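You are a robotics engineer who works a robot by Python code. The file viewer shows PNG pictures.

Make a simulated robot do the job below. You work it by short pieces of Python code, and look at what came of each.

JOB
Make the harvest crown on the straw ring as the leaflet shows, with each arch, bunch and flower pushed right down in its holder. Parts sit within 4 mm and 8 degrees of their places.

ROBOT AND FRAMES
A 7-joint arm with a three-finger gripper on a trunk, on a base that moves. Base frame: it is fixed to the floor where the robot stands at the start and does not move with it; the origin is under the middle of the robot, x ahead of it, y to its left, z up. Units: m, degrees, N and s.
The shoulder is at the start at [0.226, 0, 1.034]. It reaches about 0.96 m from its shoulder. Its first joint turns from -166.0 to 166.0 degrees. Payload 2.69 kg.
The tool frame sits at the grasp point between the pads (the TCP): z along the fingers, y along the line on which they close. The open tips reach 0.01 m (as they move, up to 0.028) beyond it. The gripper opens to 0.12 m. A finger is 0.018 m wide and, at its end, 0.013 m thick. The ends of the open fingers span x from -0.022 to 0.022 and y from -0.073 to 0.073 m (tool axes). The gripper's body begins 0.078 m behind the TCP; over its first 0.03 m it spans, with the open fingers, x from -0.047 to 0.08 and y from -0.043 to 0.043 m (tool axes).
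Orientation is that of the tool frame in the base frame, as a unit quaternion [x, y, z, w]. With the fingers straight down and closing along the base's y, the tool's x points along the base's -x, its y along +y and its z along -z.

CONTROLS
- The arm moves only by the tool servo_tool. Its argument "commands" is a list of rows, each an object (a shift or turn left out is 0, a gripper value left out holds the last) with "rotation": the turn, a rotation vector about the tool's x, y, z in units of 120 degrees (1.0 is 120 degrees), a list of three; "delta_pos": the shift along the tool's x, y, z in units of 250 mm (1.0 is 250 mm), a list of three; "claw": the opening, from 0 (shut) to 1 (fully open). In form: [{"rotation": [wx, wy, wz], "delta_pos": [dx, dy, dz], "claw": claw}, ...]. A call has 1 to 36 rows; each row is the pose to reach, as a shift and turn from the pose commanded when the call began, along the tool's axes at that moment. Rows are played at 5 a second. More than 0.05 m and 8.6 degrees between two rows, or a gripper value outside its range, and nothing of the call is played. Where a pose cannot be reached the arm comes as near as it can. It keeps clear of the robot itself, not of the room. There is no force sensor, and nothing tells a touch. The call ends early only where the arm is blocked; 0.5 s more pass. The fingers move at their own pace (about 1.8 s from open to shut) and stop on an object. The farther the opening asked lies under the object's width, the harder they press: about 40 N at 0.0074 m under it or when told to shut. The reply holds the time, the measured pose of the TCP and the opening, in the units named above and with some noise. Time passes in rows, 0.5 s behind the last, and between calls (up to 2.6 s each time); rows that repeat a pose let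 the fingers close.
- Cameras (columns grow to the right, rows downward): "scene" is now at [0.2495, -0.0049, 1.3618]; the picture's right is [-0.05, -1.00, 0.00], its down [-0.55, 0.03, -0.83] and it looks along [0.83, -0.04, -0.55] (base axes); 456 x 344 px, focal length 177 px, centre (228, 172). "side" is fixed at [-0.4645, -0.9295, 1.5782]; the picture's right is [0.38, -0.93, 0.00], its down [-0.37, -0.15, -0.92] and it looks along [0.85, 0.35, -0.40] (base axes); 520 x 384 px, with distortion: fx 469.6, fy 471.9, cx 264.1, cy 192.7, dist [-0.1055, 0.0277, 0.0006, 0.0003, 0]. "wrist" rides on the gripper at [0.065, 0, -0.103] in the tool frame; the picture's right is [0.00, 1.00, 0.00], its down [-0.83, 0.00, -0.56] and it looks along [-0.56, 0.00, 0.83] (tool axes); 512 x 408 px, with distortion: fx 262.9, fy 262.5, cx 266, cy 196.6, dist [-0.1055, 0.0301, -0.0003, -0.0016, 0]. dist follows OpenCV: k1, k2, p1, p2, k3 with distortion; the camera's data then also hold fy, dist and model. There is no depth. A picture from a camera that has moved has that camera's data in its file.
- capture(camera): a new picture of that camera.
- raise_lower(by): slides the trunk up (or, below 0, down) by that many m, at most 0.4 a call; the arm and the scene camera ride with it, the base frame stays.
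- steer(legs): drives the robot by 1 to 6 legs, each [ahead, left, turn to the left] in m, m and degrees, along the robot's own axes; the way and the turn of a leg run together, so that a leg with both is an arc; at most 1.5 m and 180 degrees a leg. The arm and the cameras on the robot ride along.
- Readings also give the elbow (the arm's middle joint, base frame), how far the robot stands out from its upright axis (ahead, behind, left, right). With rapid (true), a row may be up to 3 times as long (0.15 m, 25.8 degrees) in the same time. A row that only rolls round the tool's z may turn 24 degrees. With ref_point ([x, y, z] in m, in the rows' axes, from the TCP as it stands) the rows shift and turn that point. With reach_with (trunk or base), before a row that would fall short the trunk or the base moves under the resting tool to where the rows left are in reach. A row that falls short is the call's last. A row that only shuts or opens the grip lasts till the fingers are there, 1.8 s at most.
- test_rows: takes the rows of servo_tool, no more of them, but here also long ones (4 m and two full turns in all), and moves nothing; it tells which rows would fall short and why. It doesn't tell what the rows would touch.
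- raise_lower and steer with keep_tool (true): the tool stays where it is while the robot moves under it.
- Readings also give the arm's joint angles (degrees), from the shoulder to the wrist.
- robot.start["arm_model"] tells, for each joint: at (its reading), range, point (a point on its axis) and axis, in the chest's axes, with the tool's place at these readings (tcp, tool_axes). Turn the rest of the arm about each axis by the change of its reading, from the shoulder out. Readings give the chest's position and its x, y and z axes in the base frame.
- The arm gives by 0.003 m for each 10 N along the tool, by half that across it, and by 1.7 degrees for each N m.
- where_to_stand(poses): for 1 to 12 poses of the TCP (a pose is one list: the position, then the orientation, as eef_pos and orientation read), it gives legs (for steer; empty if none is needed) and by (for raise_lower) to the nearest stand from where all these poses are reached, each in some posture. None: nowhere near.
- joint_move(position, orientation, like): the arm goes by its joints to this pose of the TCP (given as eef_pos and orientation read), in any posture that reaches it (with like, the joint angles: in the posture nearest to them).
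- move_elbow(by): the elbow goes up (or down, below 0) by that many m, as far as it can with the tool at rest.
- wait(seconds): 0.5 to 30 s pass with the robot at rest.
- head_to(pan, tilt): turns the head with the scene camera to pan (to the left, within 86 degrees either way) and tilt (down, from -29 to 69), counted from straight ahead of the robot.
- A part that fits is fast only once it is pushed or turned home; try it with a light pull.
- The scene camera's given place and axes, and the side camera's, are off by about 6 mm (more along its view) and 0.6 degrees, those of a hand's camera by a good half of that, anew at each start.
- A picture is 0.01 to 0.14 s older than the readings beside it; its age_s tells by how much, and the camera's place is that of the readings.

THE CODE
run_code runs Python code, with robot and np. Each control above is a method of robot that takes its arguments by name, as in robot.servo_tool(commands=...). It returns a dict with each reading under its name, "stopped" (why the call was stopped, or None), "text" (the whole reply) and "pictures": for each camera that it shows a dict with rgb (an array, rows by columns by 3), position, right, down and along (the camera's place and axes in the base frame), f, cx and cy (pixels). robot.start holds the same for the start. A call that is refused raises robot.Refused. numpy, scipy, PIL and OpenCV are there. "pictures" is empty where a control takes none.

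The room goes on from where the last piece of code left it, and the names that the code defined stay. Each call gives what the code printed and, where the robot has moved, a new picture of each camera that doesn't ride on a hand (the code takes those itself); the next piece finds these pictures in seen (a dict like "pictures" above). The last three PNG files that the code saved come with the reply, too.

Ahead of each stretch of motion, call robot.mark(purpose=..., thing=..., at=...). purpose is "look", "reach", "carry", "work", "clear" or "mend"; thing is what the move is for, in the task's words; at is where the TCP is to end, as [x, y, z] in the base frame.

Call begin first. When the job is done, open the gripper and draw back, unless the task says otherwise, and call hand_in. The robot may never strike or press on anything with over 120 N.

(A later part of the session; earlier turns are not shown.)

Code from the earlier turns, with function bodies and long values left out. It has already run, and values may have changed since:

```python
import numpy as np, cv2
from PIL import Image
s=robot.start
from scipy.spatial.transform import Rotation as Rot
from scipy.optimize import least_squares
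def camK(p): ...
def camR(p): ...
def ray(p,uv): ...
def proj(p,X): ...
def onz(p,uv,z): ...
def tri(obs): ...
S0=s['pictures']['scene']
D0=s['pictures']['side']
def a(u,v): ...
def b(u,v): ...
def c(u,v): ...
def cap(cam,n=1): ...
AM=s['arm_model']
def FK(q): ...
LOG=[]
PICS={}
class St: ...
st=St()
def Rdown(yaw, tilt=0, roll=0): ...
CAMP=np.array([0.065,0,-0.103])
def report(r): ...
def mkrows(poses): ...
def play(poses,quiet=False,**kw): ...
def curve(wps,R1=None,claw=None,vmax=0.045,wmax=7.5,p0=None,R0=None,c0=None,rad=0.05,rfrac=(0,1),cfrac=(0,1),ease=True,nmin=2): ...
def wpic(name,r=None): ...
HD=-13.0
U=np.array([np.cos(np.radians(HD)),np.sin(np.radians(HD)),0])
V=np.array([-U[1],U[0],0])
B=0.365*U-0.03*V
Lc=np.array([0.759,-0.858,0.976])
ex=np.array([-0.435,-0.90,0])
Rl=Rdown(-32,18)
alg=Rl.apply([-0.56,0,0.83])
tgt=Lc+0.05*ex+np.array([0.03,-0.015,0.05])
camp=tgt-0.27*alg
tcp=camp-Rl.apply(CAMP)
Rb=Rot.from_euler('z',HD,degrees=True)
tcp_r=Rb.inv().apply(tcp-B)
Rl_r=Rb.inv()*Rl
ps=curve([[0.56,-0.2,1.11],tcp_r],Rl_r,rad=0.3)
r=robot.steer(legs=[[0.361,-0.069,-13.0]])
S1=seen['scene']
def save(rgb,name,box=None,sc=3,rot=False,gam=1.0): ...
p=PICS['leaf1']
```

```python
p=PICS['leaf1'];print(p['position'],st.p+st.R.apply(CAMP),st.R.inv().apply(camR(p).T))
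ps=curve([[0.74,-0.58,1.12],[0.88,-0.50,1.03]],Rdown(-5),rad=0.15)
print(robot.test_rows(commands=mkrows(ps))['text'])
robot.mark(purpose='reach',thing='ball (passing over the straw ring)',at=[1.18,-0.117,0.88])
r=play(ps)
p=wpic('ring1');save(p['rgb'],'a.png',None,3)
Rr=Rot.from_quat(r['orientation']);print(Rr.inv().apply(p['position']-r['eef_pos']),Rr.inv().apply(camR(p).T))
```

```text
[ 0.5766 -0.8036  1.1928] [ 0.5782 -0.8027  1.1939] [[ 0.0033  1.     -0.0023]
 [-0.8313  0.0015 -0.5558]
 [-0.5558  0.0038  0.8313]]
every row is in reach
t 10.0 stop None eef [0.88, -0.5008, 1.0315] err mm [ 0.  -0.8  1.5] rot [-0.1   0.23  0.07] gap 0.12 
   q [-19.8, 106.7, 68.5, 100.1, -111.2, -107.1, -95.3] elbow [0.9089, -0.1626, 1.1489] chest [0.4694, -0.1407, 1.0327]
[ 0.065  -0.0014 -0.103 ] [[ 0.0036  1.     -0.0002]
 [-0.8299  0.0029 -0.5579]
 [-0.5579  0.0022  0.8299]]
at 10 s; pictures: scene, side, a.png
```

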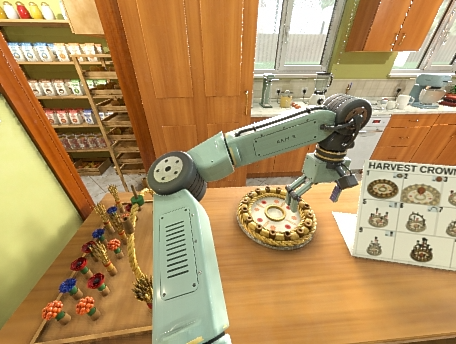

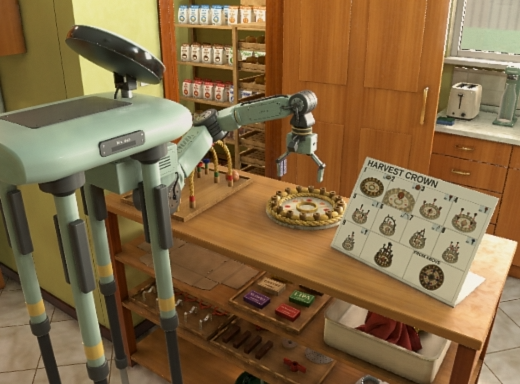

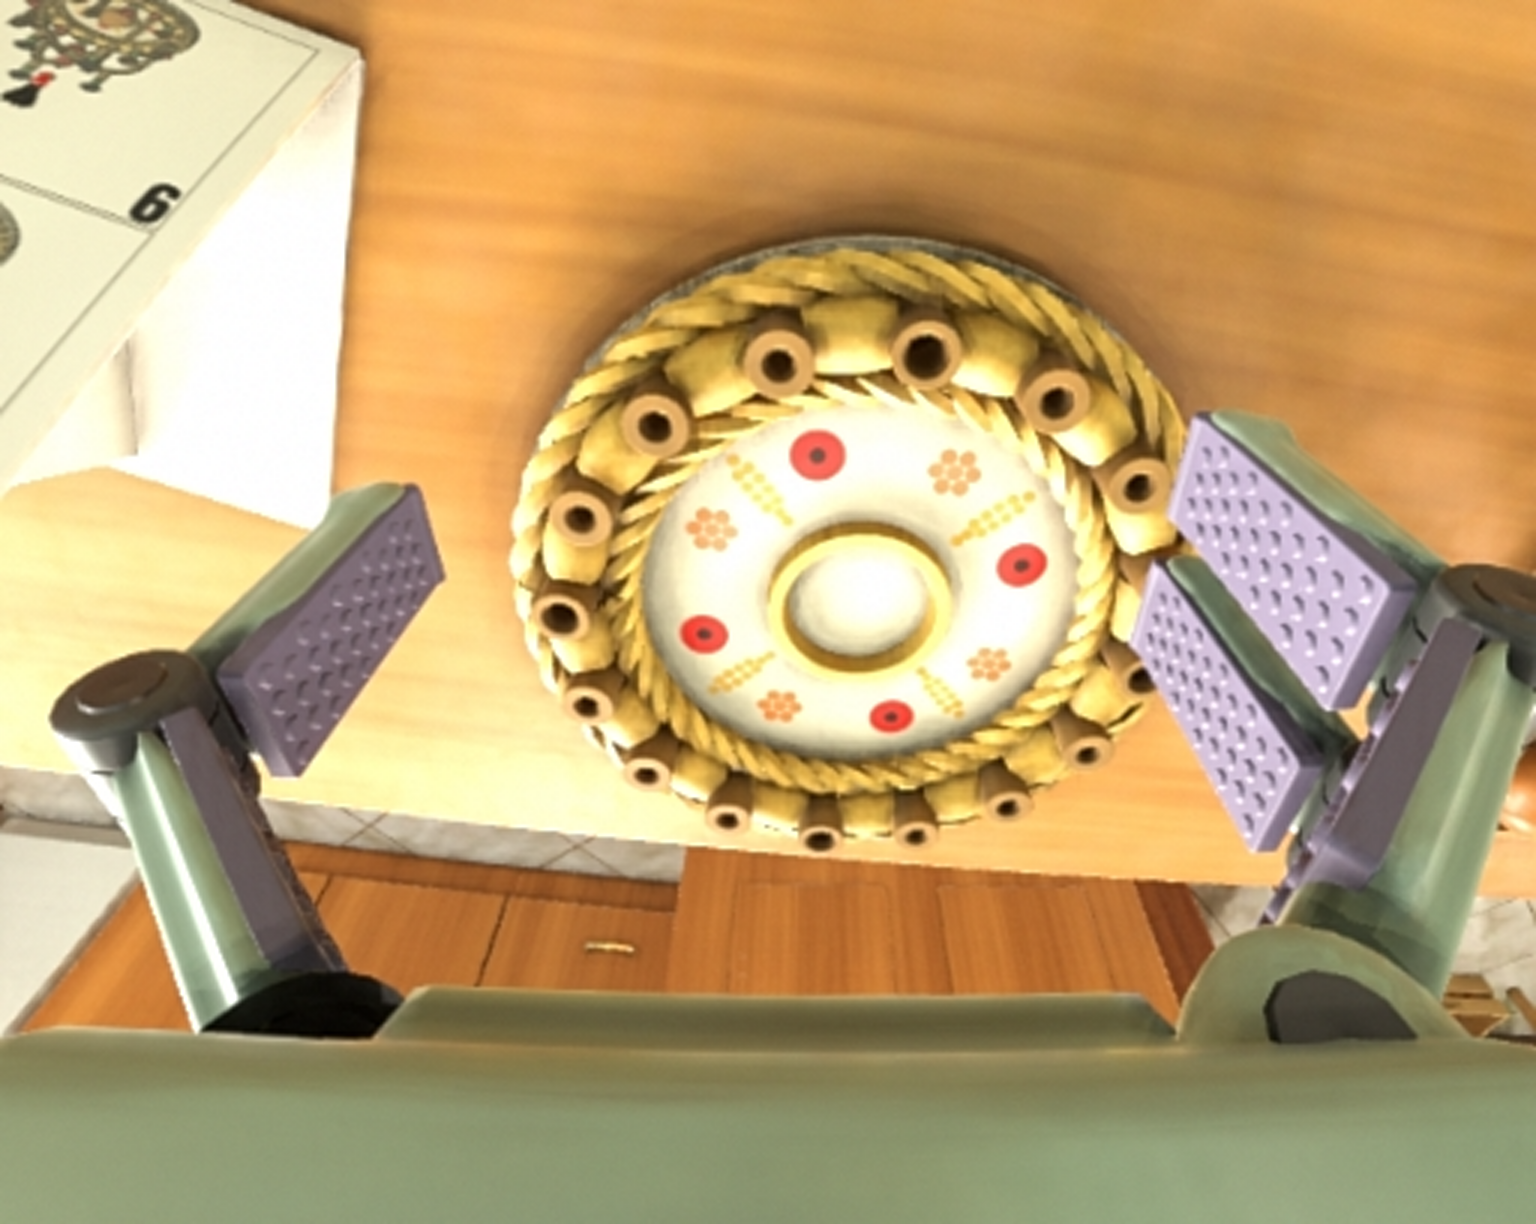

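```python
S2=seen['scene'];D2=seen['side']
def jac(q):
    p,R,pts,axs=FK(q)
    return np.vstack([np.cross(axs,p-pts).T,axs.T]),p,R
def simrows(q,poses,cp,cR,W=None,qpref=None,k=0.0,sub=2):
    q=np.array(q,float);out=[];W=np.ones(7) if W is None else W
    p0,R0,_,_=FK(q);R0=Rot.from_matrix(R0)
    for p,R,_ in poses:
        p1=cR.T@(np.array(p)-cp);R1=Rot.from_matrix(cR.T)*R
        for j in range(1,sub+1):
            pt=p0+(p1-p0)*j/sub;Rt=(Rot.from_rotvec((R1*R0.inv()).as_rotvec()*j/sub)*R0).as_matrix()
            for it in range(4):
                J,pp,RR=jac(q);e=np.r_[pt-pp,Rot.from_matrix(Rt@RR.T).as_rotvec()]
                Ji=(J/W).T@np.linalg.inv((J/W)@J.T+1e-6*np.eye(6));dq=np.degrees(Ji@e)
                if qpref is not None and it==0: dq+=(np.eye(7)-Ji@J)@(k*(qpref-q))
                q=q+dq
        p0,R0=p1,R1;out.append(q.copy())
    return np.array(out)
def chest(r): return np.array(r['chest position']),np.array(r['chest axes']).T
ps1=curve([[0.56,-0.2,1.11],tcp_r],Rl_r,rad=0.3,p0=[0.4684,0.203,1.104],R0=Rdown(0))
print(simrows(s['joint angles'],ps1,*chest(s))[[5,10,15,-1]]);print(LOG[0][3]['joint angles'])
print(simrows([61.4,116.3,92.8,22.5,-86.1,-105.3,-61.2],ps,*chest(r))[[3,6,-1]]);print(r['joint angles'])
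def c1(u,v): return (25+u/5.2-0.5,165+v/5.2-0.5)
def b(u,v): return (110+u/5-0.5,120+v/5-0.5)
def c(u,v): return (150+u/5-0.5,110+v/5-0.5)
for n,u1,u0,ud in [('red hub',(718,128),(478,128),(500,93)),('red near holder',(683,238),(473,163),(433,122)),('red far holder',(742,40),(480,97),None),('green hub',(587,180),(397,155),(425,112)),('red near leg',(752,580),(459,390),(410,393)),('red far leg',(803,235),None,(600,288)),('ball',(760,205),(441,243),(625,278)),('green near holder',(525,278),(386,172),(360,128)),('sheaf band',(667,715),(420,430),(330,415)),('rowan FL',(148,752),(184,380),(128,320))]:
    ob=[(S1,c1(*u1))]+([(S0,c(*u0))] if u0 else [])+([(D0,b(*ud))] if ud else [])
    print(n,tri(ob))
save(S2['rgb'],'a.png',(25,80,385,344),4)
save(D2['rgb'],'b.png',(130,70,360,240),6)
```

```text
[[ -83.0106  129.5375   49.0663  122.1797 -140.638   -91.5002  -51.5758]
 [ -50.5072  156.0281   68.315   109.4505 -149.6208  -74.8523  -58.4678]
 [  19.2188  148.3928  112.9014   80.8573 -137.7632  -81.0317  -71.5016]
 [  66.1641  120.6147  127.7003   17.9547 -117.9195  -99.7481  -58.0849]]
[61.8, 116.2, 92.9, 21.8, -86.1, -105.4, -60.9]
[[  24.0408  118.7105   76.2504   73.6592 -102.4528 -109.3543  -91.4615]
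 [   2.2584  115.1633   66.6248   93.0174 -110.5854 -110.0815 -100.8091]
 [ -18.8389  103.9171   66.4504  100.4524 -109.0256 -109.7381  -96.5015]]
[-19.8, 106.7, 68.5, 100.1, -111.2, -107.1, -95.3]
red hub (array([ 0.9775, -0.1175,  1.0755]), [array([ 0.9, -1.3]), array([ 0. , -1.4]), array([-1.1,  2.3])])
red near holder (array([ 0.9038, -0.1038,  1.075 ]), [array([ 1.1, -1.3]), array([ 0.1, -1.4]), array([-1.2,  1.9])])
red far holder (array([ 1.0553, -0.1284,  1.0705]), [array([0.6, 0.5]), array([-0.3, -0.4])])
green hub (array([ 0.986 , -0.0485,  1.05  ]), [array([ 0.4, -0.8]), array([ 0.2, -1.8]), array([-1. ,  2.4])])
red near leg (array([ 0.8563, -0.097 ,  0.8843]), [array([ 0.7, -1.1]), array([ 0.5, -1.7]), array([-1.8,  2.2])])
red far leg (array([ 1.0859, -0.1389,  0.8922]), [array([ 0.9, -1.5]), array([-1.2,  0.9])])
ball (array([ 1.1724, -0.1105,  0.8552]), [array([ 2. , -2.3]), array([-0.1, -1.3]), array([-2.9,  3.1])])
green near holder (array([ 0.915 , -0.0357,  1.061 ]), [array([ 0.8, -1.6]), array([ 0.3, -0.7]), array([-1.2,  1.4])])
sheaf band (array([ 0.8082, -0.0592,  0.8817]), [array([ 1. , -1.2]), array([ 0.6, -1.7]), array([-2. ,  1.9])])
rowan FL (array([0.8394, 0.1341, 0.9149]), [array([ 1.1, -1.2]), array([ 0.7, -1.2]), array([-1.6,  1.3])])
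at 10 s; pictures: a.png, b.png
```

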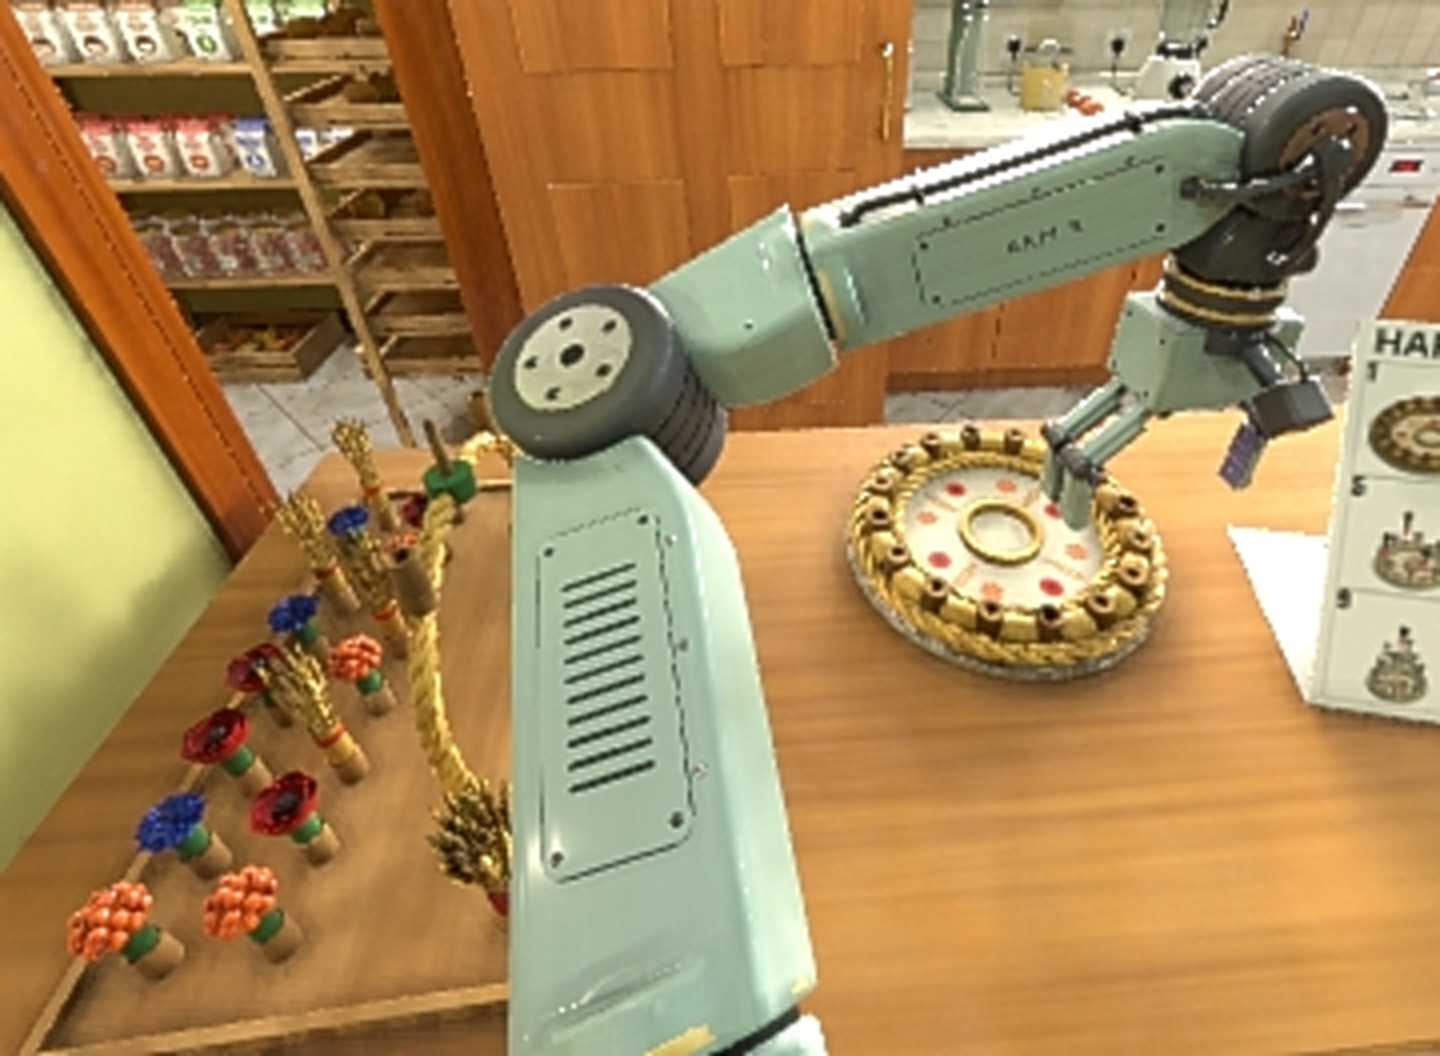

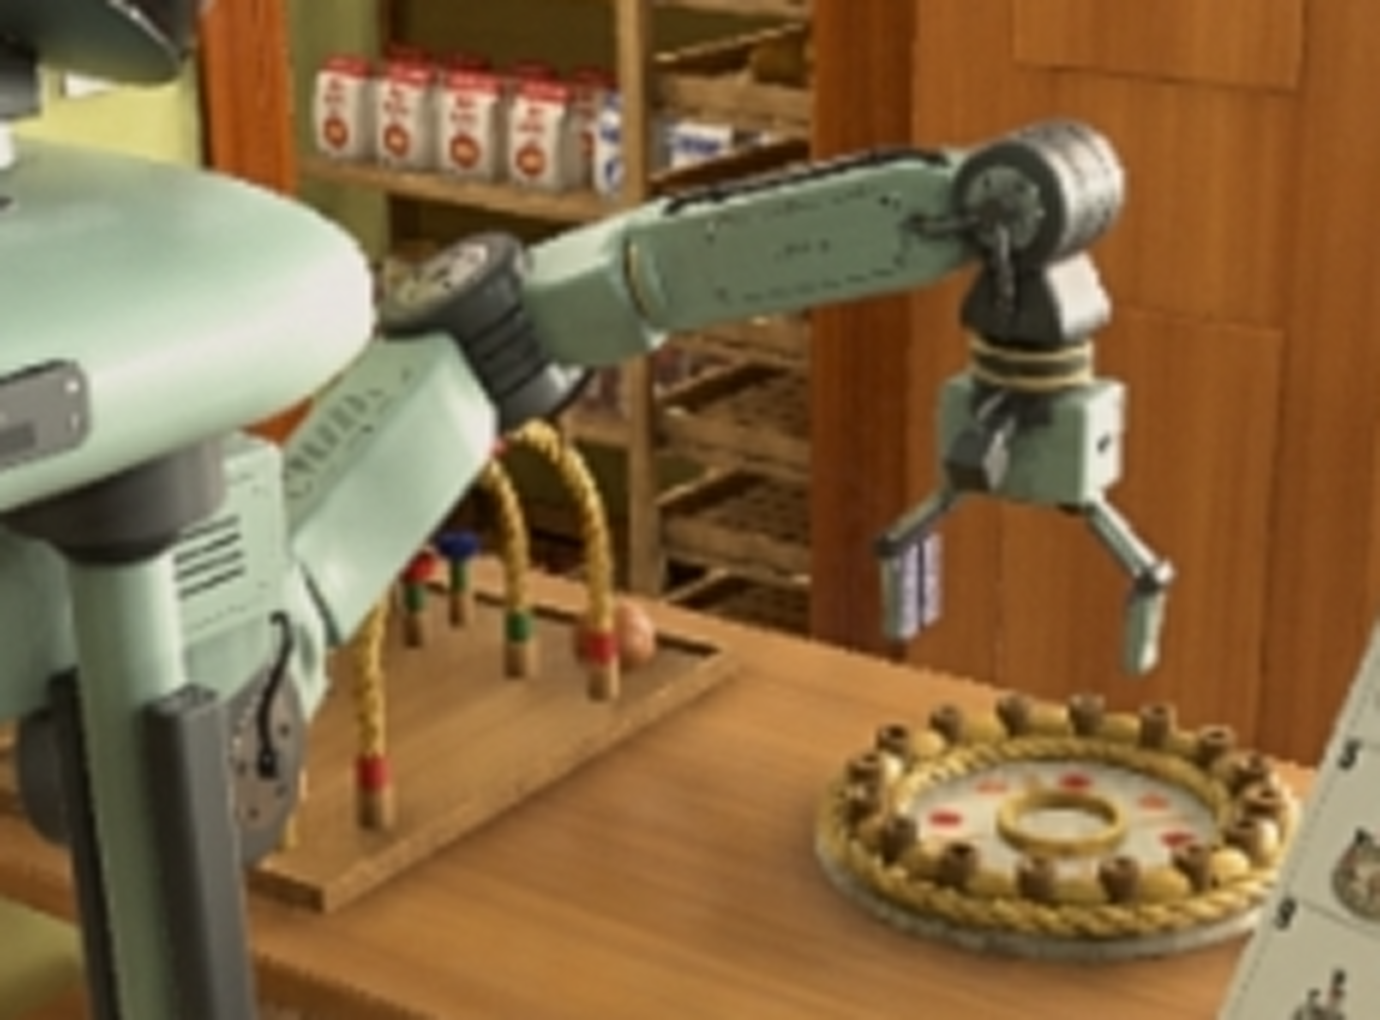

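```python
RNG=np.array(AM['range'])
def simrows(q,poses,cp,cR,m=10,k=0.3,sub=2,hold=5):
    q=np.array(q,float);out=[]
    p0,R0,_,_=FK(q);R0=Rot.from_matrix(R0)
    for ii,(p,R,_) in enumerate(list(poses)+[poses[-1]]*(hold//2)):
        p1=cR.T@(np.array(p)-cp);R1=Rot.from_matrix(cR.T)*R
        for j in range(1,sub+1):
            pt=p0+(p1-p0)*j/sub;Rt=(Rot.from_rotvec((R1*R0.inv()).as_rotvec()*j/sub)*R0).as_matrix()
            for it in range(3):
                J,pp,RR=jac(q);e=np.r_[pt-pp,Rot.from_matrix(Rt@RR.T).as_rotvec()]
                Ji=J.T@np.linalg.inv(J@J.T+1e-6*np.eye(6));dq=np.degrees(Ji@e)
                g=np.maximum(RNG[:,0]+m-q,0)-np.maximum(q-(RNG[:,1]-m),0)
                dq+=(np.eye(7)-Ji@J)@(k*g)
                q=q+dq
        p0,R0=p1,R1;out.append(q.copy())
    return np.array(out)
for m,k in [(8,1),(10,0.5),(12,0.3),(15,0.1)]:
    print(m,k,simrows(s['joint angles'],ps1,*chest(s),m=m,k=k)[-1].round(1),simrows([61.4,116.3,92.8,22.5,-86.1,-105.3,-61.2],ps,*chest(r),m=m,k=k)[-1].round(1))
print(LOG[0][3]['joint angles'],r['joint angles'])
# ring first fit
p=PICS['ring1']
h1=np.array([(778,357),(925,352),(1056,398),(1139,485),(np.nan,np.nan),(np.nan,np.nan),(1087,753),(1008,805),(916,833),(820,839),(728,819),(646,774),(587,705),(559,613),(580,517),(656,425)])/3-1/3
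ok=~np.isnan(h1[:,0])
for z in [0.88,0.885,0.89]:
    X=onz(p,h1[ok],z);k=np.arange(16)[ok]
    f=lambda x:np.r_[x[0]+x[2]*np.cos(x[3]-k*np.pi/8)-X[:,0],x[1]+x[2]*np.sin(x[3]-k*np.pi/8)-X[:,1]]
    o=least_squares(f,[1,-0.49,0.11,3.3]);print(z,o.x,np.degrees(o.x[3]),np.std(o.fun))
print(p['position'],st.p+st.R.apply(CAMP),st.R.inv().apply(camR(p).T))
hs=[(1262,120),(1317,124),(1375,143),(1425,172),(1463,210),(1481,258),(1470,300),(1430,340),(1363,357),(1288,350),(1217,320),(1166,278),(1141,229),(1147,186),(1174,152),(1211,130)]
for z in [0.88,0.885,0.89]:
    X=onz(S1,np.array([c1(*h) for h in hs]),z);k=np.arange(16)
    o=least_squares(f,[1,-0.49,0.11,0.3]);print(z,o.x,np.degrees(o.x[3]),np.std(o.fun))
```

```text
8 1 [  64.1  115.4   91.3   17.9  -82.7 -105.2  -59.1] [ -20.2  107.    68.9  100.5 -111.4 -106.6  -95.3]
10 0.5 [  64.1  115.3   90.7   17.9  -82.1 -105.3  -59.1] [ -20.8  108.7   70.2  100.5 -112.7 -105.   -94.6]
12 0.3 [  64.1  115.4   91.3   17.9  -82.7 -105.2  -59.1] [ -21.5  110.5   71.5  100.5 -114.1 -103.2  -93.8]
15 0.1 [  64.1  116.    94.8   17.9  -86.2 -104.6  -59.1] [ -21.3  110.1   71.2  100.5 -113.8 -103.6  -94. ]
[61.8, 116.2, 92.9, 21.8, -86.1, -105.4, -60.9] [-19.8, 106.7, 68.5, 100.1, -111.2, -107.1, -95.3]
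0.88 [ 1.0144 -0.4872  0.1226  3.3243] 190.4688457074186 0.0006013908167768627
0.885 [ 1.0105 -0.4874  0.1201  3.3243] 190.46884570563037 0.0005895895841085613
0.89 [ 1.0066 -0.4876  0.1177  3.3243] 190.4688457073688 0.0005777883514402615
[ 0.8155 -0.4964  1.1348] [ 0.8152 -0.4943  1.133 ] [[ 0.0049  1.      0.002 ]
 [-0.832   0.0051 -0.5547]
 [-0.5547  0.001   0.8321]]
0.88 [ 1.0019 -0.4864  0.1184 -0.2075] -11.886440772214401 0.0013195868723490471
0.885 [ 0.9976 -0.4832  0.1172 -0.2075] -11.886440778334267 0.0013058754543071698
0.89 [ 0.9933 -0.48    0.116  -0.2075] -11.886440788906988 0.001292164036265323
at 10 s; pictures: none, as the robot has not moved
```

```python
def archpts(A,B,ztop,zh,zpin=None):
    A=np.array(A);B=np.array(B);C=(A+B)/2;d=(B-A)/2;Rr=np.linalg.norm(d);out=[]
    for t in np.linspace(0,np.pi,25): out.append([*(C+d*np.cos(t)),ztop-Rr+Rr*np.sin(t)])
    for z in np.arange(0.86,ztop-Rr,0.015): out+= [[*A,z],[*B,z]]
    for sg in(-1,1): out+=[[*(C+sg*d*0.65),zh-0.005],[*(C+sg*d*0.65),zh-0.02]]
    if zpin: out+=[[*C,zpin-0.005],[*C,zpin-0.02]]
    return np.array(out)
OBS={'red':archpts([0.862,-0.097],[1.097,-0.138],1.07,1.08),'green':archpts([0.873,-0.028],[1.108,-0.069],1.045,1.065,1.10)}
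OBS['leaf']=np.array([np.array([0.917,-0.704,1.10])+t*np.array([-0.179,-0.371,0])+w*np.array([-0.137,0.063,-0.25]) for t in np.linspace(0,1,12) for w in np.linspace(0,1,10)])
def segd(P,A,B):
    t=np.clip((P-A)@(B-A)/((B-A)@(B-A)),0,1);return np.linalg.norm(P-A-t[:,None]*(B-A),axis=1)
def boxd(P,lo,hi): return np.linalg.norm(np.maximum(np.maximum(np.array(lo)-P,P-np.array(hi)),0),axis=1)
def armclear(q,cp,cR,gap=0.05,obs=None):
    p,R,pts,axs=FK(q);pts=pts@cR.T+cp;axs=axs@cR.T;p=cR@p+cp;R=cR@R
    res={}
    for n,P in (OBS if obs is None else obs).items():
        e0=pts[1]+axs[2]*0.34
        d={'upper':segd(P,pts[1],e0).min()-0.05,'elbow':segd(P,pts[3]-axs[3]*0.035,pts[3]+axs[3]*0.035).min()-0.053,'fore':segd(P,pts[5]-axs[4]*0.34,pts[5]).min()-0.045,'wrist':segd(P,pts[5],pts[5]+axs[6]*0.1).min()-0.055}
        T=(P-p)@R
        d['body']=boxd(T,[-0.047,-0.047,-0.15],[0.047,0.047,-0.075]).min();d['cam']=boxd(T,[0.04,-0.025,-0.15],[0.09,0.025,-0.08]).min()
        d['fing']=boxd(T,[-0.024,-gap/2-0.022,-0.08],[0.024,gap/2+0.022,0.02]).min()
        k=min(d,key=d.get);res[n]=(d[k]-0.008,k)
    return res,pts[3]
def check(poses,q=None,show=True,obs=None):
    cp,cR=chest(st.r);q=st.r['joint angles'] if q is None else q
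    Q=simrows(q,poses,cp,cR,m=8,k=1);best={}
    for i,qq in enumerate(Q):
        res,el=armclear(qq,cp,cR,poses[min(i,len(poses)-1)][2]*0.12,obs)
        for n,(d,k) in res.items():
            if n not in best or d<best[n][0]: best[n]=(round(d,3),k,i)
    if show: print('rows',len(poses),'q end',Q[-1].round(0),'elbow',el.round(3),{n:(float(v[0]),v[1],v[2]) for n,v in best.items()},'q2 max %.0f q4 min %.0f q6 min %.0f'%(Q[:,1].max(),Q[:,3].min(),Q[:,5].min()))
    return Q[-1]
def swivel(q,dz):
    q=np.array(q,float);p0,R0,pts,_=FK(q);z1=pts[3][2]+dz
    def f(x):
        p,R,pts,_=FK(x);return np.r_[(p-p0)*100,Rot.from_matrix(R@R0.T).as_rotvec()*10,(pts[3][2]-z1)*100]
    return least_squares(f,q).x
print(armclear(st.r['joint angles'],*chest(st.r)))
for dz in [0,0.03,0.05,0.07]:
    q=swivel(st.r['joint angles'],dz);print(dz,q.round(0))
    for yaw,tilt in [(70,0),(70,15)]:
        a1=curve([[1.04,-0.42,1.02],[1.13,-0.25,0.98]],Rdown(yaw,tilt),claw=0.65)
        q1=check(a1,q)
        a2=curve([[1.172,-0.115,0.95],[1.172,-0.11,0.865]],p0=a1[-1][0],R0=a1[-1][1],c0=0.65)
        q2=check(a2,q1)
```

```text
({'red': (np.float64(0.004112499584047635), 'upper'), 'green': (np.float64(0.06189444155621291), 'upper'), 'leaf': (np.float64(0.1233014823359615), 'fing')}, array([ 0.9092, -0.1603,  1.1485]))
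0 [ -20.  107.   68.  100. -111. -107.  -95.]
rows 12 q end [ -46.  103.   78.   80. -101. -104. -120.] elbow [ 0.879 -0.006  1.122] {'red': (-0.025, 'elbow', 5), 'green': (-0.022, 'elbow', 8), 'leaf': (0.098, 'fing', 0)} q2 max 107 q4 min 80 q6 min -107
rows 7 q end [ -57.   94.   84.   76.  -92.  -96. -103.] elbow [0.853 0.055 1.059] {'red': (-0.004, 'fing', 2), 'green': (-0.021, 'fore', 6), 'leaf': (0.42, 'cam', 0)} q2 max 103 q4 min 73 q6 min -104
rows 12 q end [ -42.  109.   85.   83.  -96. -105. -123.] elbow [ 0.881 -0.032  1.153] {'red': (-0.006, 'elbow', 5), 'green': (0.003, 'elbow', 10), 'leaf': (0.098, 'fing', 0)} q2 max 110 q4 min 83 q6 min -107
rows 7 q end [ -55.  100.   92.   83.  -86.  -94. -111.] elbow [0.857 0.043 1.092] {'red': (-0.013, 'fore', 8), 'green': (-0.037, 'fore', 6), 'leaf': (0.385, 'cam', 0)} q2 max 109 q4 min 80 q6 min -105
0.03 [ -22.  112.   73.  100. -116. -102.  -93.]
rows 12 q end [ -47.  109.   85.   80. -108.  -98. -118.] elbow [ 0.869 -0.007  1.153] {'red': (0.003, 'elbow', 5), 'green': (0.01, 'elbow', 8), 'leaf': (0.098, 'fing', 0)} q2 max 112 q4 min 80 q6 min -102
rows 7 q end [ -57.   99.   91.   76.  -99.  -91. -102.] elbow [0.85  0.054 1.089] {'red': (-0.004, 'fing', 2), 'green': (-0.011, 'fore', 8), 'leaf': (0.42, 'cam', 0)} q2 max 108 q4 min 73 q6 min -98
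rows 12 q end [ -43.  114.   91.   83. -101. -101. -123.] elbow [ 0.872 -0.036  1.178] {'red': (0.017, 'elbow', 5), 'green': (0.03, 'elbow', 13), 'leaf': (0.098, 'fing', 0)} q2 max 114 q4 min 83 q6 min -103
rows 7 q end [ -54.  104.   98.   83.  -91.  -90. -111.] elbow [0.854 0.038 1.117] {'red': (-0.01, 'fore', 8), 'green': (-0.032, 'fore', 8), 'leaf': (0.385, 'cam', 0)} q2 max 113 q4 min 80 q6 min -100
0.05 [ -23.  116.   76.  100. -119.  -98.  -91.]
rows 12 q end [ -47.  113.   89.   80. -112.  -95. -117.] elbow [ 0.862 -0.01   1.173] {'red': (0.023, 'elbow', 5), 'green': (0.032, 'elbow', 8), 'leaf': (0.098, 'fing', 0)} q2 max 116 q4 min 80 q6 min -98
rows 7 q end [ -57.  103.   96.   76. -104.  -87. -102.] elbow [0.848 0.05  1.108] {'red': (-0.004, 'fing', 2), 'green': (-0.008, 'fore', 6), 'leaf': (0.42, 'cam', 0)} q2 max 112 q4 min 73 q6 min -95
rows 12 q end [ -43.  116.   93.   83. -103.  -99. -122.] elbow [ 0.869 -0.038  1.186] {'red': (0.027, 'elbow', 5), 'green': (0.04, 'elbow', 13), 'leaf': (0.098, 'fing', 0)} q2 max 116 q4 min 83 q6 min -101
rows 7 q end [ -54.  106.  100.   83.  -93.  -88. -111.] elbow [0.853 0.035 1.126] {'red': (-0.009, 'fore', 8), 'green': (-0.029, 'fore', 6), 'leaf': (0.385, 'cam', 0)} q2 max 115 q4 min 80 q6 min -98
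0.07 [ -24.  120.   78.  100. -122.  -95.  -89.]
rows 12 q end [ -47.  113.   90.   80. -113.  -94. -117.] elbow [ 0.862 -0.011  1.174] {'red': (0.024, 'elbow', 5), 'green': (0.034, 'elbow', 8), 'leaf': (0.098, 'fing', 0)} q2 max 116 q4 min 80 q6 min -98
rows 7 q end [ -57.  103.   96.   76. -104.  -87. -102.] elbow [0.848 0.05  1.11 ] {'red': (-0.004, 'fing', 2), 'green': (-0.008, 'fore', 6), 'leaf': (0.42, 'cam', 0)} q2 max 113 q4 min 73 q6 min -94
rows 12 q end [ -43.  116.   93.   83. -103.  -99. -122.] elbow [ 0.869 -0.038  1.186] {'red': (0.027, 'elbow', 5), 'green': (0.04, 'elbow', 13), 'leaf': (0.098, 'fing', 0)} q2 max 117 q4 min 83 q6 min -101
rows 7 q end [ -54.  106.  100.   83.  -93.  -88. -111.] elbow [0.853 0.035 1.126] {'red': (-0.009, 'fore', 8), 'green': (-0.029, 'fore', 6), 'leaf': (0.385, 'cam', 0)} q2 max 115 q4 min 80 q6 min -98
at 10 s; pictures: none, as the robot has not moved
```

```python
TU=np.array([0.986,-0.165,0]);TV=np.array([0.165,0.986,0])
inner=[np.array([0.83,0.072,0.91])+i*0.05*TU for i in range(8)];outer=[np.array([0.84,0.134,0.91])+i*0.05*TU for i in range(8)]
OBS['fl']=np.array([x+np.array([0,0,dz]) for x in inner+outer for dz in (0,0.01)]+[outer[7]+[0,0,0.05],outer[5]+[0,0,0.05],inner[4]+[0,0,0.05],inner[2]+[0,0,0.05],[0.808,-0.059,0.96]])
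def IK(p,R,q0,cp,cR,q2=None):
    p1=cR.T@(np.array(p)-cp);R1=cR.T@R.as_matrix()
    def f(x):
        pp,RR,_,_=FK(x);return np.r_[(pp-p1)*100,Rot.from_matrix(RR@R1.T).as_rotvec()*10,0.02*(x[1]-q2) if q2 else 0]
    o=least_squares(f,q0,bounds=(RNG[:,0],RNG[:,1]));return o.x,np.linalg.norm(o.fun[:6])
cp,cR=chest(st.r)
ball=np.array([1.172,-0.11,0.865])
for sh in [0,0.06,0.15,0.25]:
  out=[]
  for yaw in [-120,-100,-70,40,70,100,130]:
    for tilt in [-15,0,15,30,45]:
      for q2 in [100,108,116]:
        R=Rdown(yaw,tilt);c_=cp-sh*V
        q,e=IK(ball,R,[-45,108,85,70,-100,-90,np.clip(-yaw-20,-160,160)],c_,cR,q2)
        if e>0.05: continue
        res,el=armclear(q,c_,cR,0.07)
        out.append((min(v[0] for k,v in res.items()),yaw,tilt,q.round(0),{k:(round(float(v[0]),3),v[1]) for k,v in res.items() if k!='leaf'}))
  out.sort(key=lambda x:-x[0]);print('shift',sh)
  for o in out[:4]: print('  ',o[1:])
```

```text
shift 0
   (-70, -15, array([ -43.,  116.,  121.,   70., -116.,  -85.,   40.]), {'red': (0.011, 'fore'), 'green': (0.012, 'fore'), 'fl': (0.062, 'cam')})
   (-120, 15, array([ -55.,  100.,   96.,   64., -116.,  -91.,   98.]), {'red': (0.026, 'fing'), 'green': (0.011, 'fing'), 'fl': (0.026, 'cam')})
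   (-120, 15, array([ -49.,  116.,  126.,   64., -145.,  -78.,  109.]), {'red': (0.026, 'fing'), 'green': (0.011, 'fing'), 'fl': (0.026, 'cam')})
   (-120, 15, array([ -53.,  108.,  110.,   64., -130.,  -84.,  103.]), {'red': (0.026, 'fing'), 'green': (0.011, 'fing'), 'fl': (0.026, 'cam')})
shift 0.06
   (100, 45, array([ -28.,  116.,  143.,   63., -106.,  -92., -131.]), {'red': (0.014, 'fing'), 'green': (0.014, 'fing'), 'fl': (0.092, 'fing')})
   (130, 15, array([ -40.,  116.,  132.,   58., -127.,  -86., -145.]), {'red': (0.009, 'fore'), 'green': (0.03, 'fore'), 'fl': (0.073, 'body')})
   (100, 30, array([ -39.,  116.,  129.,   67., -107.,  -88., -129.]), {'red': (0.006, 'fore'), 'green': (0.013, 'fing'), 'fl': (0.096, 'fing')})
   (-70, -15, array([ -45.,  116.,  125.,   65., -118.,  -83.,   48.]), {'red': (0.005, 'fore'), 'green': (0.018, 'cam'), 'fl': (0.062, 'cam')})
shift 0.15
   (100, 45, array([ -38.,  108.,  128.,   56.,  -89.,  -96., -123.]), {'red': (0.014, 'fing'), 'green': (0.014, 'fing'), 'fl': (0.092, 'fing')})
   (100, 45, array([ -32.,  114.,  147.,   56., -106.,  -87., -122.]), {'red': (0.014, 'fing'), 'green': (0.014, 'fing'), 'fl': (0.092, 'fing')})
   (100, 30, array([ -39.,  116.,  140.,   57., -114.,  -82., -117.]), {'red': (0.014, 'fing'), 'green': (0.013, 'fing'), 'fl': (0.096, 'fing')})
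   (130, 30, array([ -26.,   99.,  147.,   14., -122., -104., -123.]), {'red': (0.01, 'fing'), 'green': (0.034, 'fing'), 'fl': (0.075, 'fing')})
shift 0.25
   (100, 15, array([ -41.,  107.,  147.,   28., -133.,  -82.,  -90.]), {'red': (0.014, 'fing'), 'green': (0.016, 'fing'), 'fl': (0.092, 'body')})
   (100, 45, array([ -41.,  100.,  121.,   38.,  -78.,  -93., -108.]), {'red': (0.014, 'fing'), 'green': (0.014, 'fing'), 'fl': (0.092, 'fing')})
   (100, 45, array([ -35.,  106.,  147.,   38., -102.,  -85., -108.]), {'red': (0.014, 'fing'), 'green': (0.014, 'fing'), 'fl': (0.092, 'fing')})
   (100, 45, array([ -35.,  106.,  147.,   39., -102.,  -85., -108.]), {'red': (0.014, 'fing'), 'green': (0.014, 'fing'), 'fl': (0.092, 'fing')})
at 10 s; pictures: none, as the robot has not moved
```

```python
def simcheck(q,poses,cp,cR,obs=None):
    Q=simrows(q,poses,cp,cR,m=8,k=1);best={};err=0
    for i,qq in enumerate(Q):
        res,el=armclear(qq,cp,cR,poses[min(i,len(poses)-1)][2]*0.12,obs)
        for n,(d,k) in res.items():
            if n not in best or d<best[n][0]: best[n]=(round(float(d),3),k,i)
    return Q,best,el
RC=np.array([1.01,-0.487,0.885])
O2={k:OBS[k] for k in('red','green','leaf')}
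def trip(fl,ang,sh,bk,zc=1.13,tilt=0,yaw=-10):
    c_=cp-sh*V-bk*U;R=Rdown(yaw,tilt)
    T=RC+0.119*np.array([np.cos(np.radians(ang)),np.sin(np.radians(ang)),0])+[0,0,0.04]
    q,e=IK(fl,R,[-60,100,85,80,-100,-90,0],c_,cR,104)
    if fl[0]>1.0: via=[[fl[0],fl[1],zc],[1.16,-0.09,zc],[T[0],T[1],zc]]
    else: via=[[fl[0],fl[1],zc],[0.81,-0.07,zc],[T[0],T[1],zc]]
    a=curve(via+[T],p0=fl,R0=R,c0=0.3,rad=0.12)
    Q,b1,el1=simcheck(q,a,c_,cR,O2)
    a=curve(via[::-1]+[fl],p0=T,R0=R,c0=0.3,rad=0.12)
    Q2,b2,el2=simcheck(Q[-1],a,c_,cR,O2)
    f=lambda b:min(b.values())
    print('  fl',fl[:2].round(2),'ang',ang,'n',len(a),'to',f(b1),el1.round(2),'back',f(b2),el2.round(2),'q2 %.0f q4 %.0f q6 %.0f'%(Q[:,1].max(),Q[:,3].min(),Q[:,5].min()))
for sh,bk in [(0,0),(0.06,0)]:
    print(sh,bk)
    for fl,ang in [(inner[1],190),(outer[2],100),(inner[6],10),(outer[7],-80),(inner[4],145)]: trip(fl,ang,sh,bk)
```

```text
0 0
  fl [0.88 0.06] ang 190 n 23 to (-0.009, 'upper', 22) [ 0.91 -0.15  1.13] back (-0.0, 'upper', 0) [0.54 0.19 1.12] q2 119 q4 94 q6 -110
  fl [0.94 0.12] ang 100 n 22 to (-0.018, 'elbow', 21) [ 0.89 -0.02  1.13] back (-0.009, 'elbow', 0) [0.58 0.19 1.12] q2 119 q4 95 q6 -110
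  fl [1.13 0.02] ang 10 n 21 to (0.007, 'upper', 20) [ 0.91 -0.18  1.13] back (0.016, 'upper', 0) [0.78 0.12 1.12] q2 121 q4 44 q6 -112
  fl [1.19 0.08] ang -80 n 25 to (0.051, 'elbow', 4) [ 0.9  -0.27  1.13] back (0.052, 'elbow', 19) [0.82 0.07 1.13] q2 122 q4 22 q6 -113
  fl [1.03 0.04] ang 145 n 22 to (-0.009, 'elbow', 21) [ 0.9  -0.06  1.14] back (-0.002, 'elbow', 0) [0.69 0.16 1.12] q2 120 q4 62 q6 -112
0.06 0
  fl [0.88 0.06] ang 190 n 23 to (-0.009, 'elbow', 24) [ 0.89 -0.15  1.13] back (-0.002, 'elbow', 0) [0.52 0.13 1.12] q2 119 q4 100 q6 -110
  fl [0.94 0.12] ang 100 n 22 to (0.007, 'elbow', 21) [ 0.85 -0.04  1.13] back (0.015, 'elbow', 0) [0.58 0.13 1.12] q2 119 q4 86 q6 -110
  fl [1.13 0.02] ang 10 n 21 to (0.021, 'elbow', 20) [ 0.9  -0.19  1.13] back (0.028, 'elbow', 0) [0.77 0.05 1.13] q2 121 q4 39 q6 -113
  fl [1.19 0.08] ang -80 n 25 to (-0.007, 'wrist', 14) [ 0.72 -0.45  1.26] back (-0.049, 'fore', 20) [ 0.24 -0.13  1.18] q2 6516 q4 -16128 q6 -1311
  fl [1.03 0.04] ang 145 n 22 to (0.002, 'elbow', 21) [ 0.86 -0.06  1.14] back (0.007, 'elbow', 0) [0.67 0.11 1.12] q2 121 q4 53 q6 -112
at 10 s; pictures: none, as the robot has not moved
```

```python
def best_static(P,c_,yaws,tilts,q2=101,obs=O2):
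    out=[]
    for yaw in yaws:
        for tilt in tilts:
            q,e=IK(P,Rdown(yaw,tilt),[-40,q2,85,70,-100,-90,np.clip(-yaw-30,-160,160)],c_,cR,q2)
            if e>0.05 or q[3]<28: continue
            res,el=armclear(q,c_,cR,0.05,obs)
            m=min(res.values());out.append((round(float(m[0]),3),m[1],yaw,tilt,int(q[3])))
    return max(out) if out else None
for sh,bk in [(0,0.07),(0.03,0.07),(0.06,0.05),(0.06,0.08),(0.0,0.10)]:
    c_=cp-sh*V-bk*U;print('sh,bk',sh,bk)
    print('  tray',[best_static(f,c_,[-10],[t]) for f,t in [(inner[3],10),(inner[4],10),(inner[5],10),(inner[6],10),(outer[7]+[0,0,0.03],20)]])
    print('  ring',[best_static(RC+0.119*np.array([np.cos(np.radians(an)),np.sin(np.radians(an)),0])+[0,0,0.03],c_,[-20,10,40],[t]) for an,t in [(145,10),(100,10),(55,10),(10,15),(-35,15),(-80,15)]])
    print('  ball',best_static(ball,c_,[-130,-100,-70,40,70,100],[0,15,30,45],108,OBS))
```

```text
sh,bk 0 0.07
  tray [(0.03, 'wrist', -10, 10, 104), (0.03, 'wrist', -10, 10, 95), (0.03, 'wrist', -10, 10, 84), (0.032, 'wrist', -10, 10, 72), (0.1, 'wrist', -10, 20, 57)]
  ring [(0.002, 'fore', -20, 10, 110), (-0.002, 'fore', -20, 10, 101), (-0.013, 'fore', -20, 10, 79), (0.064, 'upper', 40, 15, 45), (0.105, 'upper', 10, 15, 41), (0.072, 'wrist', -20, 15, 62)]
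  ball (0.002, 'elbow', 100, 45, 30)
sh,bk 0.03 0.07
  tray [(0.03, 'wrist', -10, 10, 100), (0.03, 'wrist', -10, 10, 91), (0.03, 'wrist', -10, 10, 80), (0.032, 'wrist', -10, 10, 67), (0.096, 'fore', -10, 20, 50)]
  ring [(0.011, 'fore', -20, 10, 112), (0.004, 'fore', -20, 10, 102), (-0.008, 'fore', 40, 10, 74), (0.068, 'upper', 40, 15, 49), (0.12, 'cam', 40, 15, 29), (0.072, 'wrist', -20, 15, 67)]
  ball (0.015, 'fing', 100, 45, 28)
sh,bk 0.06 0.05
  tray [(0.03, 'wrist', -10, 10, 99), (0.03, 'wrist', -10, 10, 90), (0.03, 'wrist', -10, 10, 79), (0.032, 'wrist', -10, 10, 67), (0.085, 'fore', -10, 20, 48)]
  ring [(0.013, 'fore', -20, 10, 117), (0.006, 'fore', -20, 10, 107), (-0.009, 'fore', -20, 10, 86), (0.051, 'upper', 40, 15, 61), (0.12, 'cam', 40, 15, 49), (0.066, 'upper', -20, 15, 76)]
  ball (0.015, 'fing', 100, 45, 40)
sh,bk 0.06 0.08
  tray [(0.03, 'wrist', -10, 10, 94), (0.03, 'wrist', -10, 10, 84), (0.03, 'wrist', -10, 10, 72), (0.032, 'wrist', -10, 10, 58), (0.068, 'fore', -10, 20, 34)]
  ring [(0.028, 'fore', -20, 10, 112), (0.015, 'fore', 10, 10, 99), (0.008, 'fore', 40, 10, 73), (0.089, 'upper', 40, 15, 48), (0.12, 'cam', 40, 15, 31), (0.072, 'wrist', -20, 15, 68)]
  ball (-0.003, 'fore', 100, 0, 36)
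sh,bk 0.0 0.1
  tray [(0.03, 'wrist', -10, 10, 99), (0.03, 'wrist', -10, 10, 89), (0.03, 'wrist', -10, 10, 77), (0.032, 'wrist', -10, 10, 63), (0.1, 'wrist', -10, 20, 46)]
  ring [(0.016, 'fore', -20, 10, 104), (0.005, 'fore', 10, 10, 93), (0.006, 'fore', 40, 10, 63), (0.071, 'fore', 10, 15, 43), (0.122, 'upper', -20, 15, 33), (0.072, 'wrist', -20, 15, 51)]
  ball (-0.008, 'body', -70, 45, 54)
at 10 s; pictures: none, as the robot has not moved
```

```python
def trip2(fl,ang,sh,bk,tilt,yawr,zc=1.03,xv=0.79,q2=114):
    c_=cp-sh*V-bk*U;R=Rdown(-10,tilt);R2=Rdown(yawr,tilt)
    T=RC+0.119*np.array([np.cos(np.radians(ang)),np.sin(np.radians(ang)),0])+[0,0,0.035]
    q,e=IK(fl,R,[-60,100,85,80,-100,-90,0],c_,cR,q2)
    via=[[fl[0],fl[1],zc]]+([[xv+0.01,0.09,zc]] if fl[0]>0.9 else [])+[[xv,-0.03,zc],[xv,-0.2,zc],[T[0],T[1],0.99]]
    a=curve(via+[T],R2,p0=fl,R0=R,c0=0.3,rad=0.12,rfrac=(0.45,0.9))
    Q,b1,el1=simcheck(q,a,c_,cR,O2)
    a=curve(via[::-1]+[fl],R,p0=T,R0=R2,c0=0.3,rad=0.12,rfrac=(0.1,0.55))
    Q2,b2,el2=simcheck(Q[-1],a,c_,cR,O2)
    f=lambda b:min(b.values())
    print('  fl',fl[:2].round(2),'ang',ang,'yaw',yawr,'n',len(a),'to',f(b1),el1.round(2),'back',f(b2),el2.round(2),'q2end %.0f %.0f q4 %.0f..%.0f q6 %.0f q5 %.0f'%(Q[-1,1],Q2[-1,1],Q[:,3].min(),Q[:,3].max(),Q[:,5].min(),Q[:,4].min()))
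for sh,bk in [(0.06,0.07)]:
    print(sh,bk)
    for fl,ang,yw in [(inner[1],100,-10),(inner[1],100,70),(outer[2],55,70),(inner[6],145,70),(inner[3],190,30),(inner[5],10,-10),(outer[7],-80,-10)]: trip2(fl,ang,sh,bk,12,yw)
```

```text
0.06 0.07
  fl [0.88 0.06] ang 100 yaw -10 n 17 to (0.028, 'fing', 2) [ 0.78 -0.04  1.16] back (0.031, 'fing', 13) [0.5  0.15 1.02] q2end 111 86 q4 104..133 q6 -86 q5 -126
  fl [0.88 0.06] ang 100 yaw 70 n 26 to (0.028, 'fing', 4) [ 0.8  -0.1   1.16] back (0.028, 'fing', 20) [0.5  0.15 1.01] q2end 111 84 q4 93..133 q6 -100 q5 -126
  fl [0.94 0.12] ang 55 yaw 70 n 26 to (0.027, 'elbow', 25) [ 0.83 -0.16  1.14] back (0.033, 'elbow', 0) [0.55 0.15 1.03] q2end 108 88 q4 69..133 q6 -101 q5 -126
  fl [1.13 0.02] ang 145 yaw 70 n 26 to (0.031, 'wrist', 0) [ 0.81 -0.11  1.16] back (0.031, 'wrist', 27) [0.73 0.06 1.06] q2end 111 94 q4 62..133 q6 -102 q5 -124
  fl [0.98 0.05] ang 190 yaw 30 n 22 to (0.032, 'wrist', 0) [ 0.82 -0.17  1.16] back (0.03, 'wrist', 21) [0.59 0.14 1.04] q2end 111 90 q4 95..134 q6 -97 q5 -126
  fl [1.08 0.03] ang 10 yaw -10 n 26 to (0.034, 'wrist', 0) [ 0.83 -0.19  1.12] back (0.03, 'wrist', 25) [0.68 0.1  1.06] q2end 105 92 q4 60..133 q6 -88 q5 -126
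  fl [1.19 0.08] ang -80 yaw -10 n 29 to (-0.015, 'elbow', 4) [ 0.64 -0.53  1.06] back (0.012, 'fore', 27) [ 0.8  -0.04  1.09] q2end 95 98 q4 -111..48 q6 -119 q5 -148
at 10 s; pictures: none, as the robot has not moved
```

```python
def armclear2(q,cp,cR,gap=0.05,obs=None):
    p,R,pts,axs=FK(q);pts=pts@cR.T+cp;axs=axs@cR.T;p=cR@p+cp;R=cR@R
    P=np.vstack(list((OBS if obs is None else obs).values()))
    e0=pts[1]+axs[2]*0.34
    d={'upper':segd(P,pts[1],e0).min()-0.05,'elbow':segd(P,pts[3]-axs[3]*0.035,pts[3]+axs[3]*0.035).min()-0.053,'fore':segd(P,pts[5]-axs[4]*0.34,pts[5]).min()-0.045,'wrist':segd(P,pts[5],pts[5]+axs[6]*0.1).min()-0.055}
    T=(P-p)@R
    d['body']=boxd(T,[-0.047,-0.047,-0.15],[0.047,0.047,-0.075]).min();d['cam']=boxd(T,[0.04,-0.025,-0.15],[0.09,0.025,-0.08]).min()
    d['fing']=boxd(T,[-0.024,-gap/2-0.022,-0.08],[0.024,gap/2+0.022,0.02]).min()
    return {k:round(float(v-0.008),3) for k,v in d.items()},pts[3]
for sh in [0.22,0.28,0.34]:
    c_=cp-sh*V
    for yaw,tilt in [(60,20),(75,20),(60,28),(75,28),(90,28)]:
        q,e=IK(ball,Rdown(yaw,tilt),[-45,100,100,50,-100,-90,-100],c_,cR,100)
        print(sh,yaw,tilt,round(e,2),q.round(0),*armclear2(q,c_,cR,0.07))
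save(S1['rgb'],'a.png',(140,175,210,230),16)
save(S0['rgb'],'b.png',(215,140,265,180),22)
```

```text
0.22 60 20 0.0 [-63. 100.  97.  64. -83. -83. -75.] {'upper': 0.106, 'elbow': 0.055, 'fore': -0.025, 'wrist': -0.005, 'body': -0.004, 'cam': 0.019, 'fing': 0.004} [ 0.7734 -0.1302  1.0909]
0.22 75 20 0.0 [-59. 100.  99.  58. -83. -87. -87.] {'upper': 0.097, 'elbow': 0.045, 'fore': -0.015, 'wrist': 0.007, 'body': 0.01, 'cam': 0.037, 'fing': 0.0} [ 0.7914 -0.1499  1.09  ]
0.22 60 28 0.0 [-65. 100.  98.  72. -74. -81. -82.] {'upper': 0.108, 'elbow': 0.058, 'fore': -0.023, 'wrist': -0.008, 'body': -0.004, 'cam': 0.02, 'fing': -0.003} [ 0.7653 -0.1219  1.0905]
0.22 75 28 0.0 [-60. 100.  99.  64. -75. -87. -93.] {'upper': 0.099, 'elbow': 0.046, 'fore': -0.011, 'wrist': 0.008, 'body': 0.01, 'cam': 0.04, 'fing': 0.0} [ 0.7889 -0.1468  1.0895]
0.22 90 28 0.0 [ -53.  100.  102.   53.  -78.  -92. -103.] {'upper': 0.085, 'elbow': 0.043, 'fore': 0.007, 'wrist': 0.023, 'body': 0.02, 'cam': 0.059, 'fing': 0.005} [ 0.813  -0.1781  1.0877]
0.28 60 20 0.0 [-61. 100. 101.  51. -87. -79. -64.] {'upper': 0.133, 'elbow': 0.087, 'fore': -0.005, 'wrist': -0.005, 'body': -0.004, 'cam': 0.019, 'fing': 0.004} [ 0.7706 -0.1996  1.0887]
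0.28 75 20 0.0 [-56. 100. 104.  43. -87. -83. -76.] {'upper': 0.129, 'elbow': 0.09, 'fore': 0.006, 'wrist': 0.007, 'body': 0.01, 'cam': 0.037, 'fing': 0.0} [ 0.7913 -0.2247  1.087 ]
0.28 60 28 0.0 [-64. 100. 100.  61. -77. -77. -73.] {'upper': 0.139, 'elbow': 0.09, 'fore': 0.012, 'wrist': -0.008, 'body': -0.004, 'cam': 0.02, 'fing': -0.003} [ 0.756  -0.1842  1.089 ]
0.28 75 28 0.0 [-58. 100. 103.  52. -78. -82. -84.] {'upper': 0.13, 'elbow': 0.087, 'fore': 0.023, 'wrist': 0.008, 'body': 0.01, 'cam': 0.04, 'fing': 0.0} [ 0.782  -0.2127  1.0874]
0.28 90 28 0.0 [-49. 100. 109.  38. -83. -87. -92.] {'upper': 0.13, 'elbow': 0.102, 'fore': 0.037, 'wrist': 0.023, 'body': 0.02, 'cam': 0.059, 'fing': 0.005} [ 0.8121 -0.2552  1.0836]
0.34 60 20 0.0 [ -52.  100.  115.   26. -102.  -75.  -48.] {'upper': 0.18, 'elbow': 0.15, 'fore': 0.014, 'wrist': -0.005, 'body': -0.004, 'cam': 0.019, 'fing': 0.004} [ 0.7907 -0.3001  1.0805]
0.34 75 20 0.31 [ -42.   99.  147.   11. -131.  -76.  -55.] {'upper': 0.203, 'elbow': 0.168, 'fore': 0.036, 'wrist': 0.003, 'body': 0.007, 'cam': 0.035, 'fing': -0.002} [ 0.8169 -0.3427  1.0594]
0.34 60 28 0.0 [-60. 100. 106.  45. -84. -72. -62.] {'upper': 0.176, 'elbow': 0.136, 'fore': 0.025, 'wrist': -0.008, 'body': -0.004, 'cam': 0.02, 'fing': -0.003} [ 0.7593 -0.2599  1.0858]
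0.34 75 28 0.0 [-51. 100. 114.  32. -89. -76. -71.] {'upper': 0.181, 'elbow': 0.151, 'fore': 0.045, 'wrist': 0.008, 'body': 0.01, 'cam': 0.04, 'fing': 0.0} [ 0.792  -0.3023  1.0811]
0.34 90 28 0.51 [ -39.   98.  147.   12. -120.  -77.  -74.] {'upper': 0.213, 'elbow': 0.181, 'fore': 0.069, 'wrist': 0.017, 'body': 0.014, 'cam': 0.056, 'fing': 0.004} [ 0.8247 -0.3596  1.0525]
at 10 s; pictures: a.png, b.png
```

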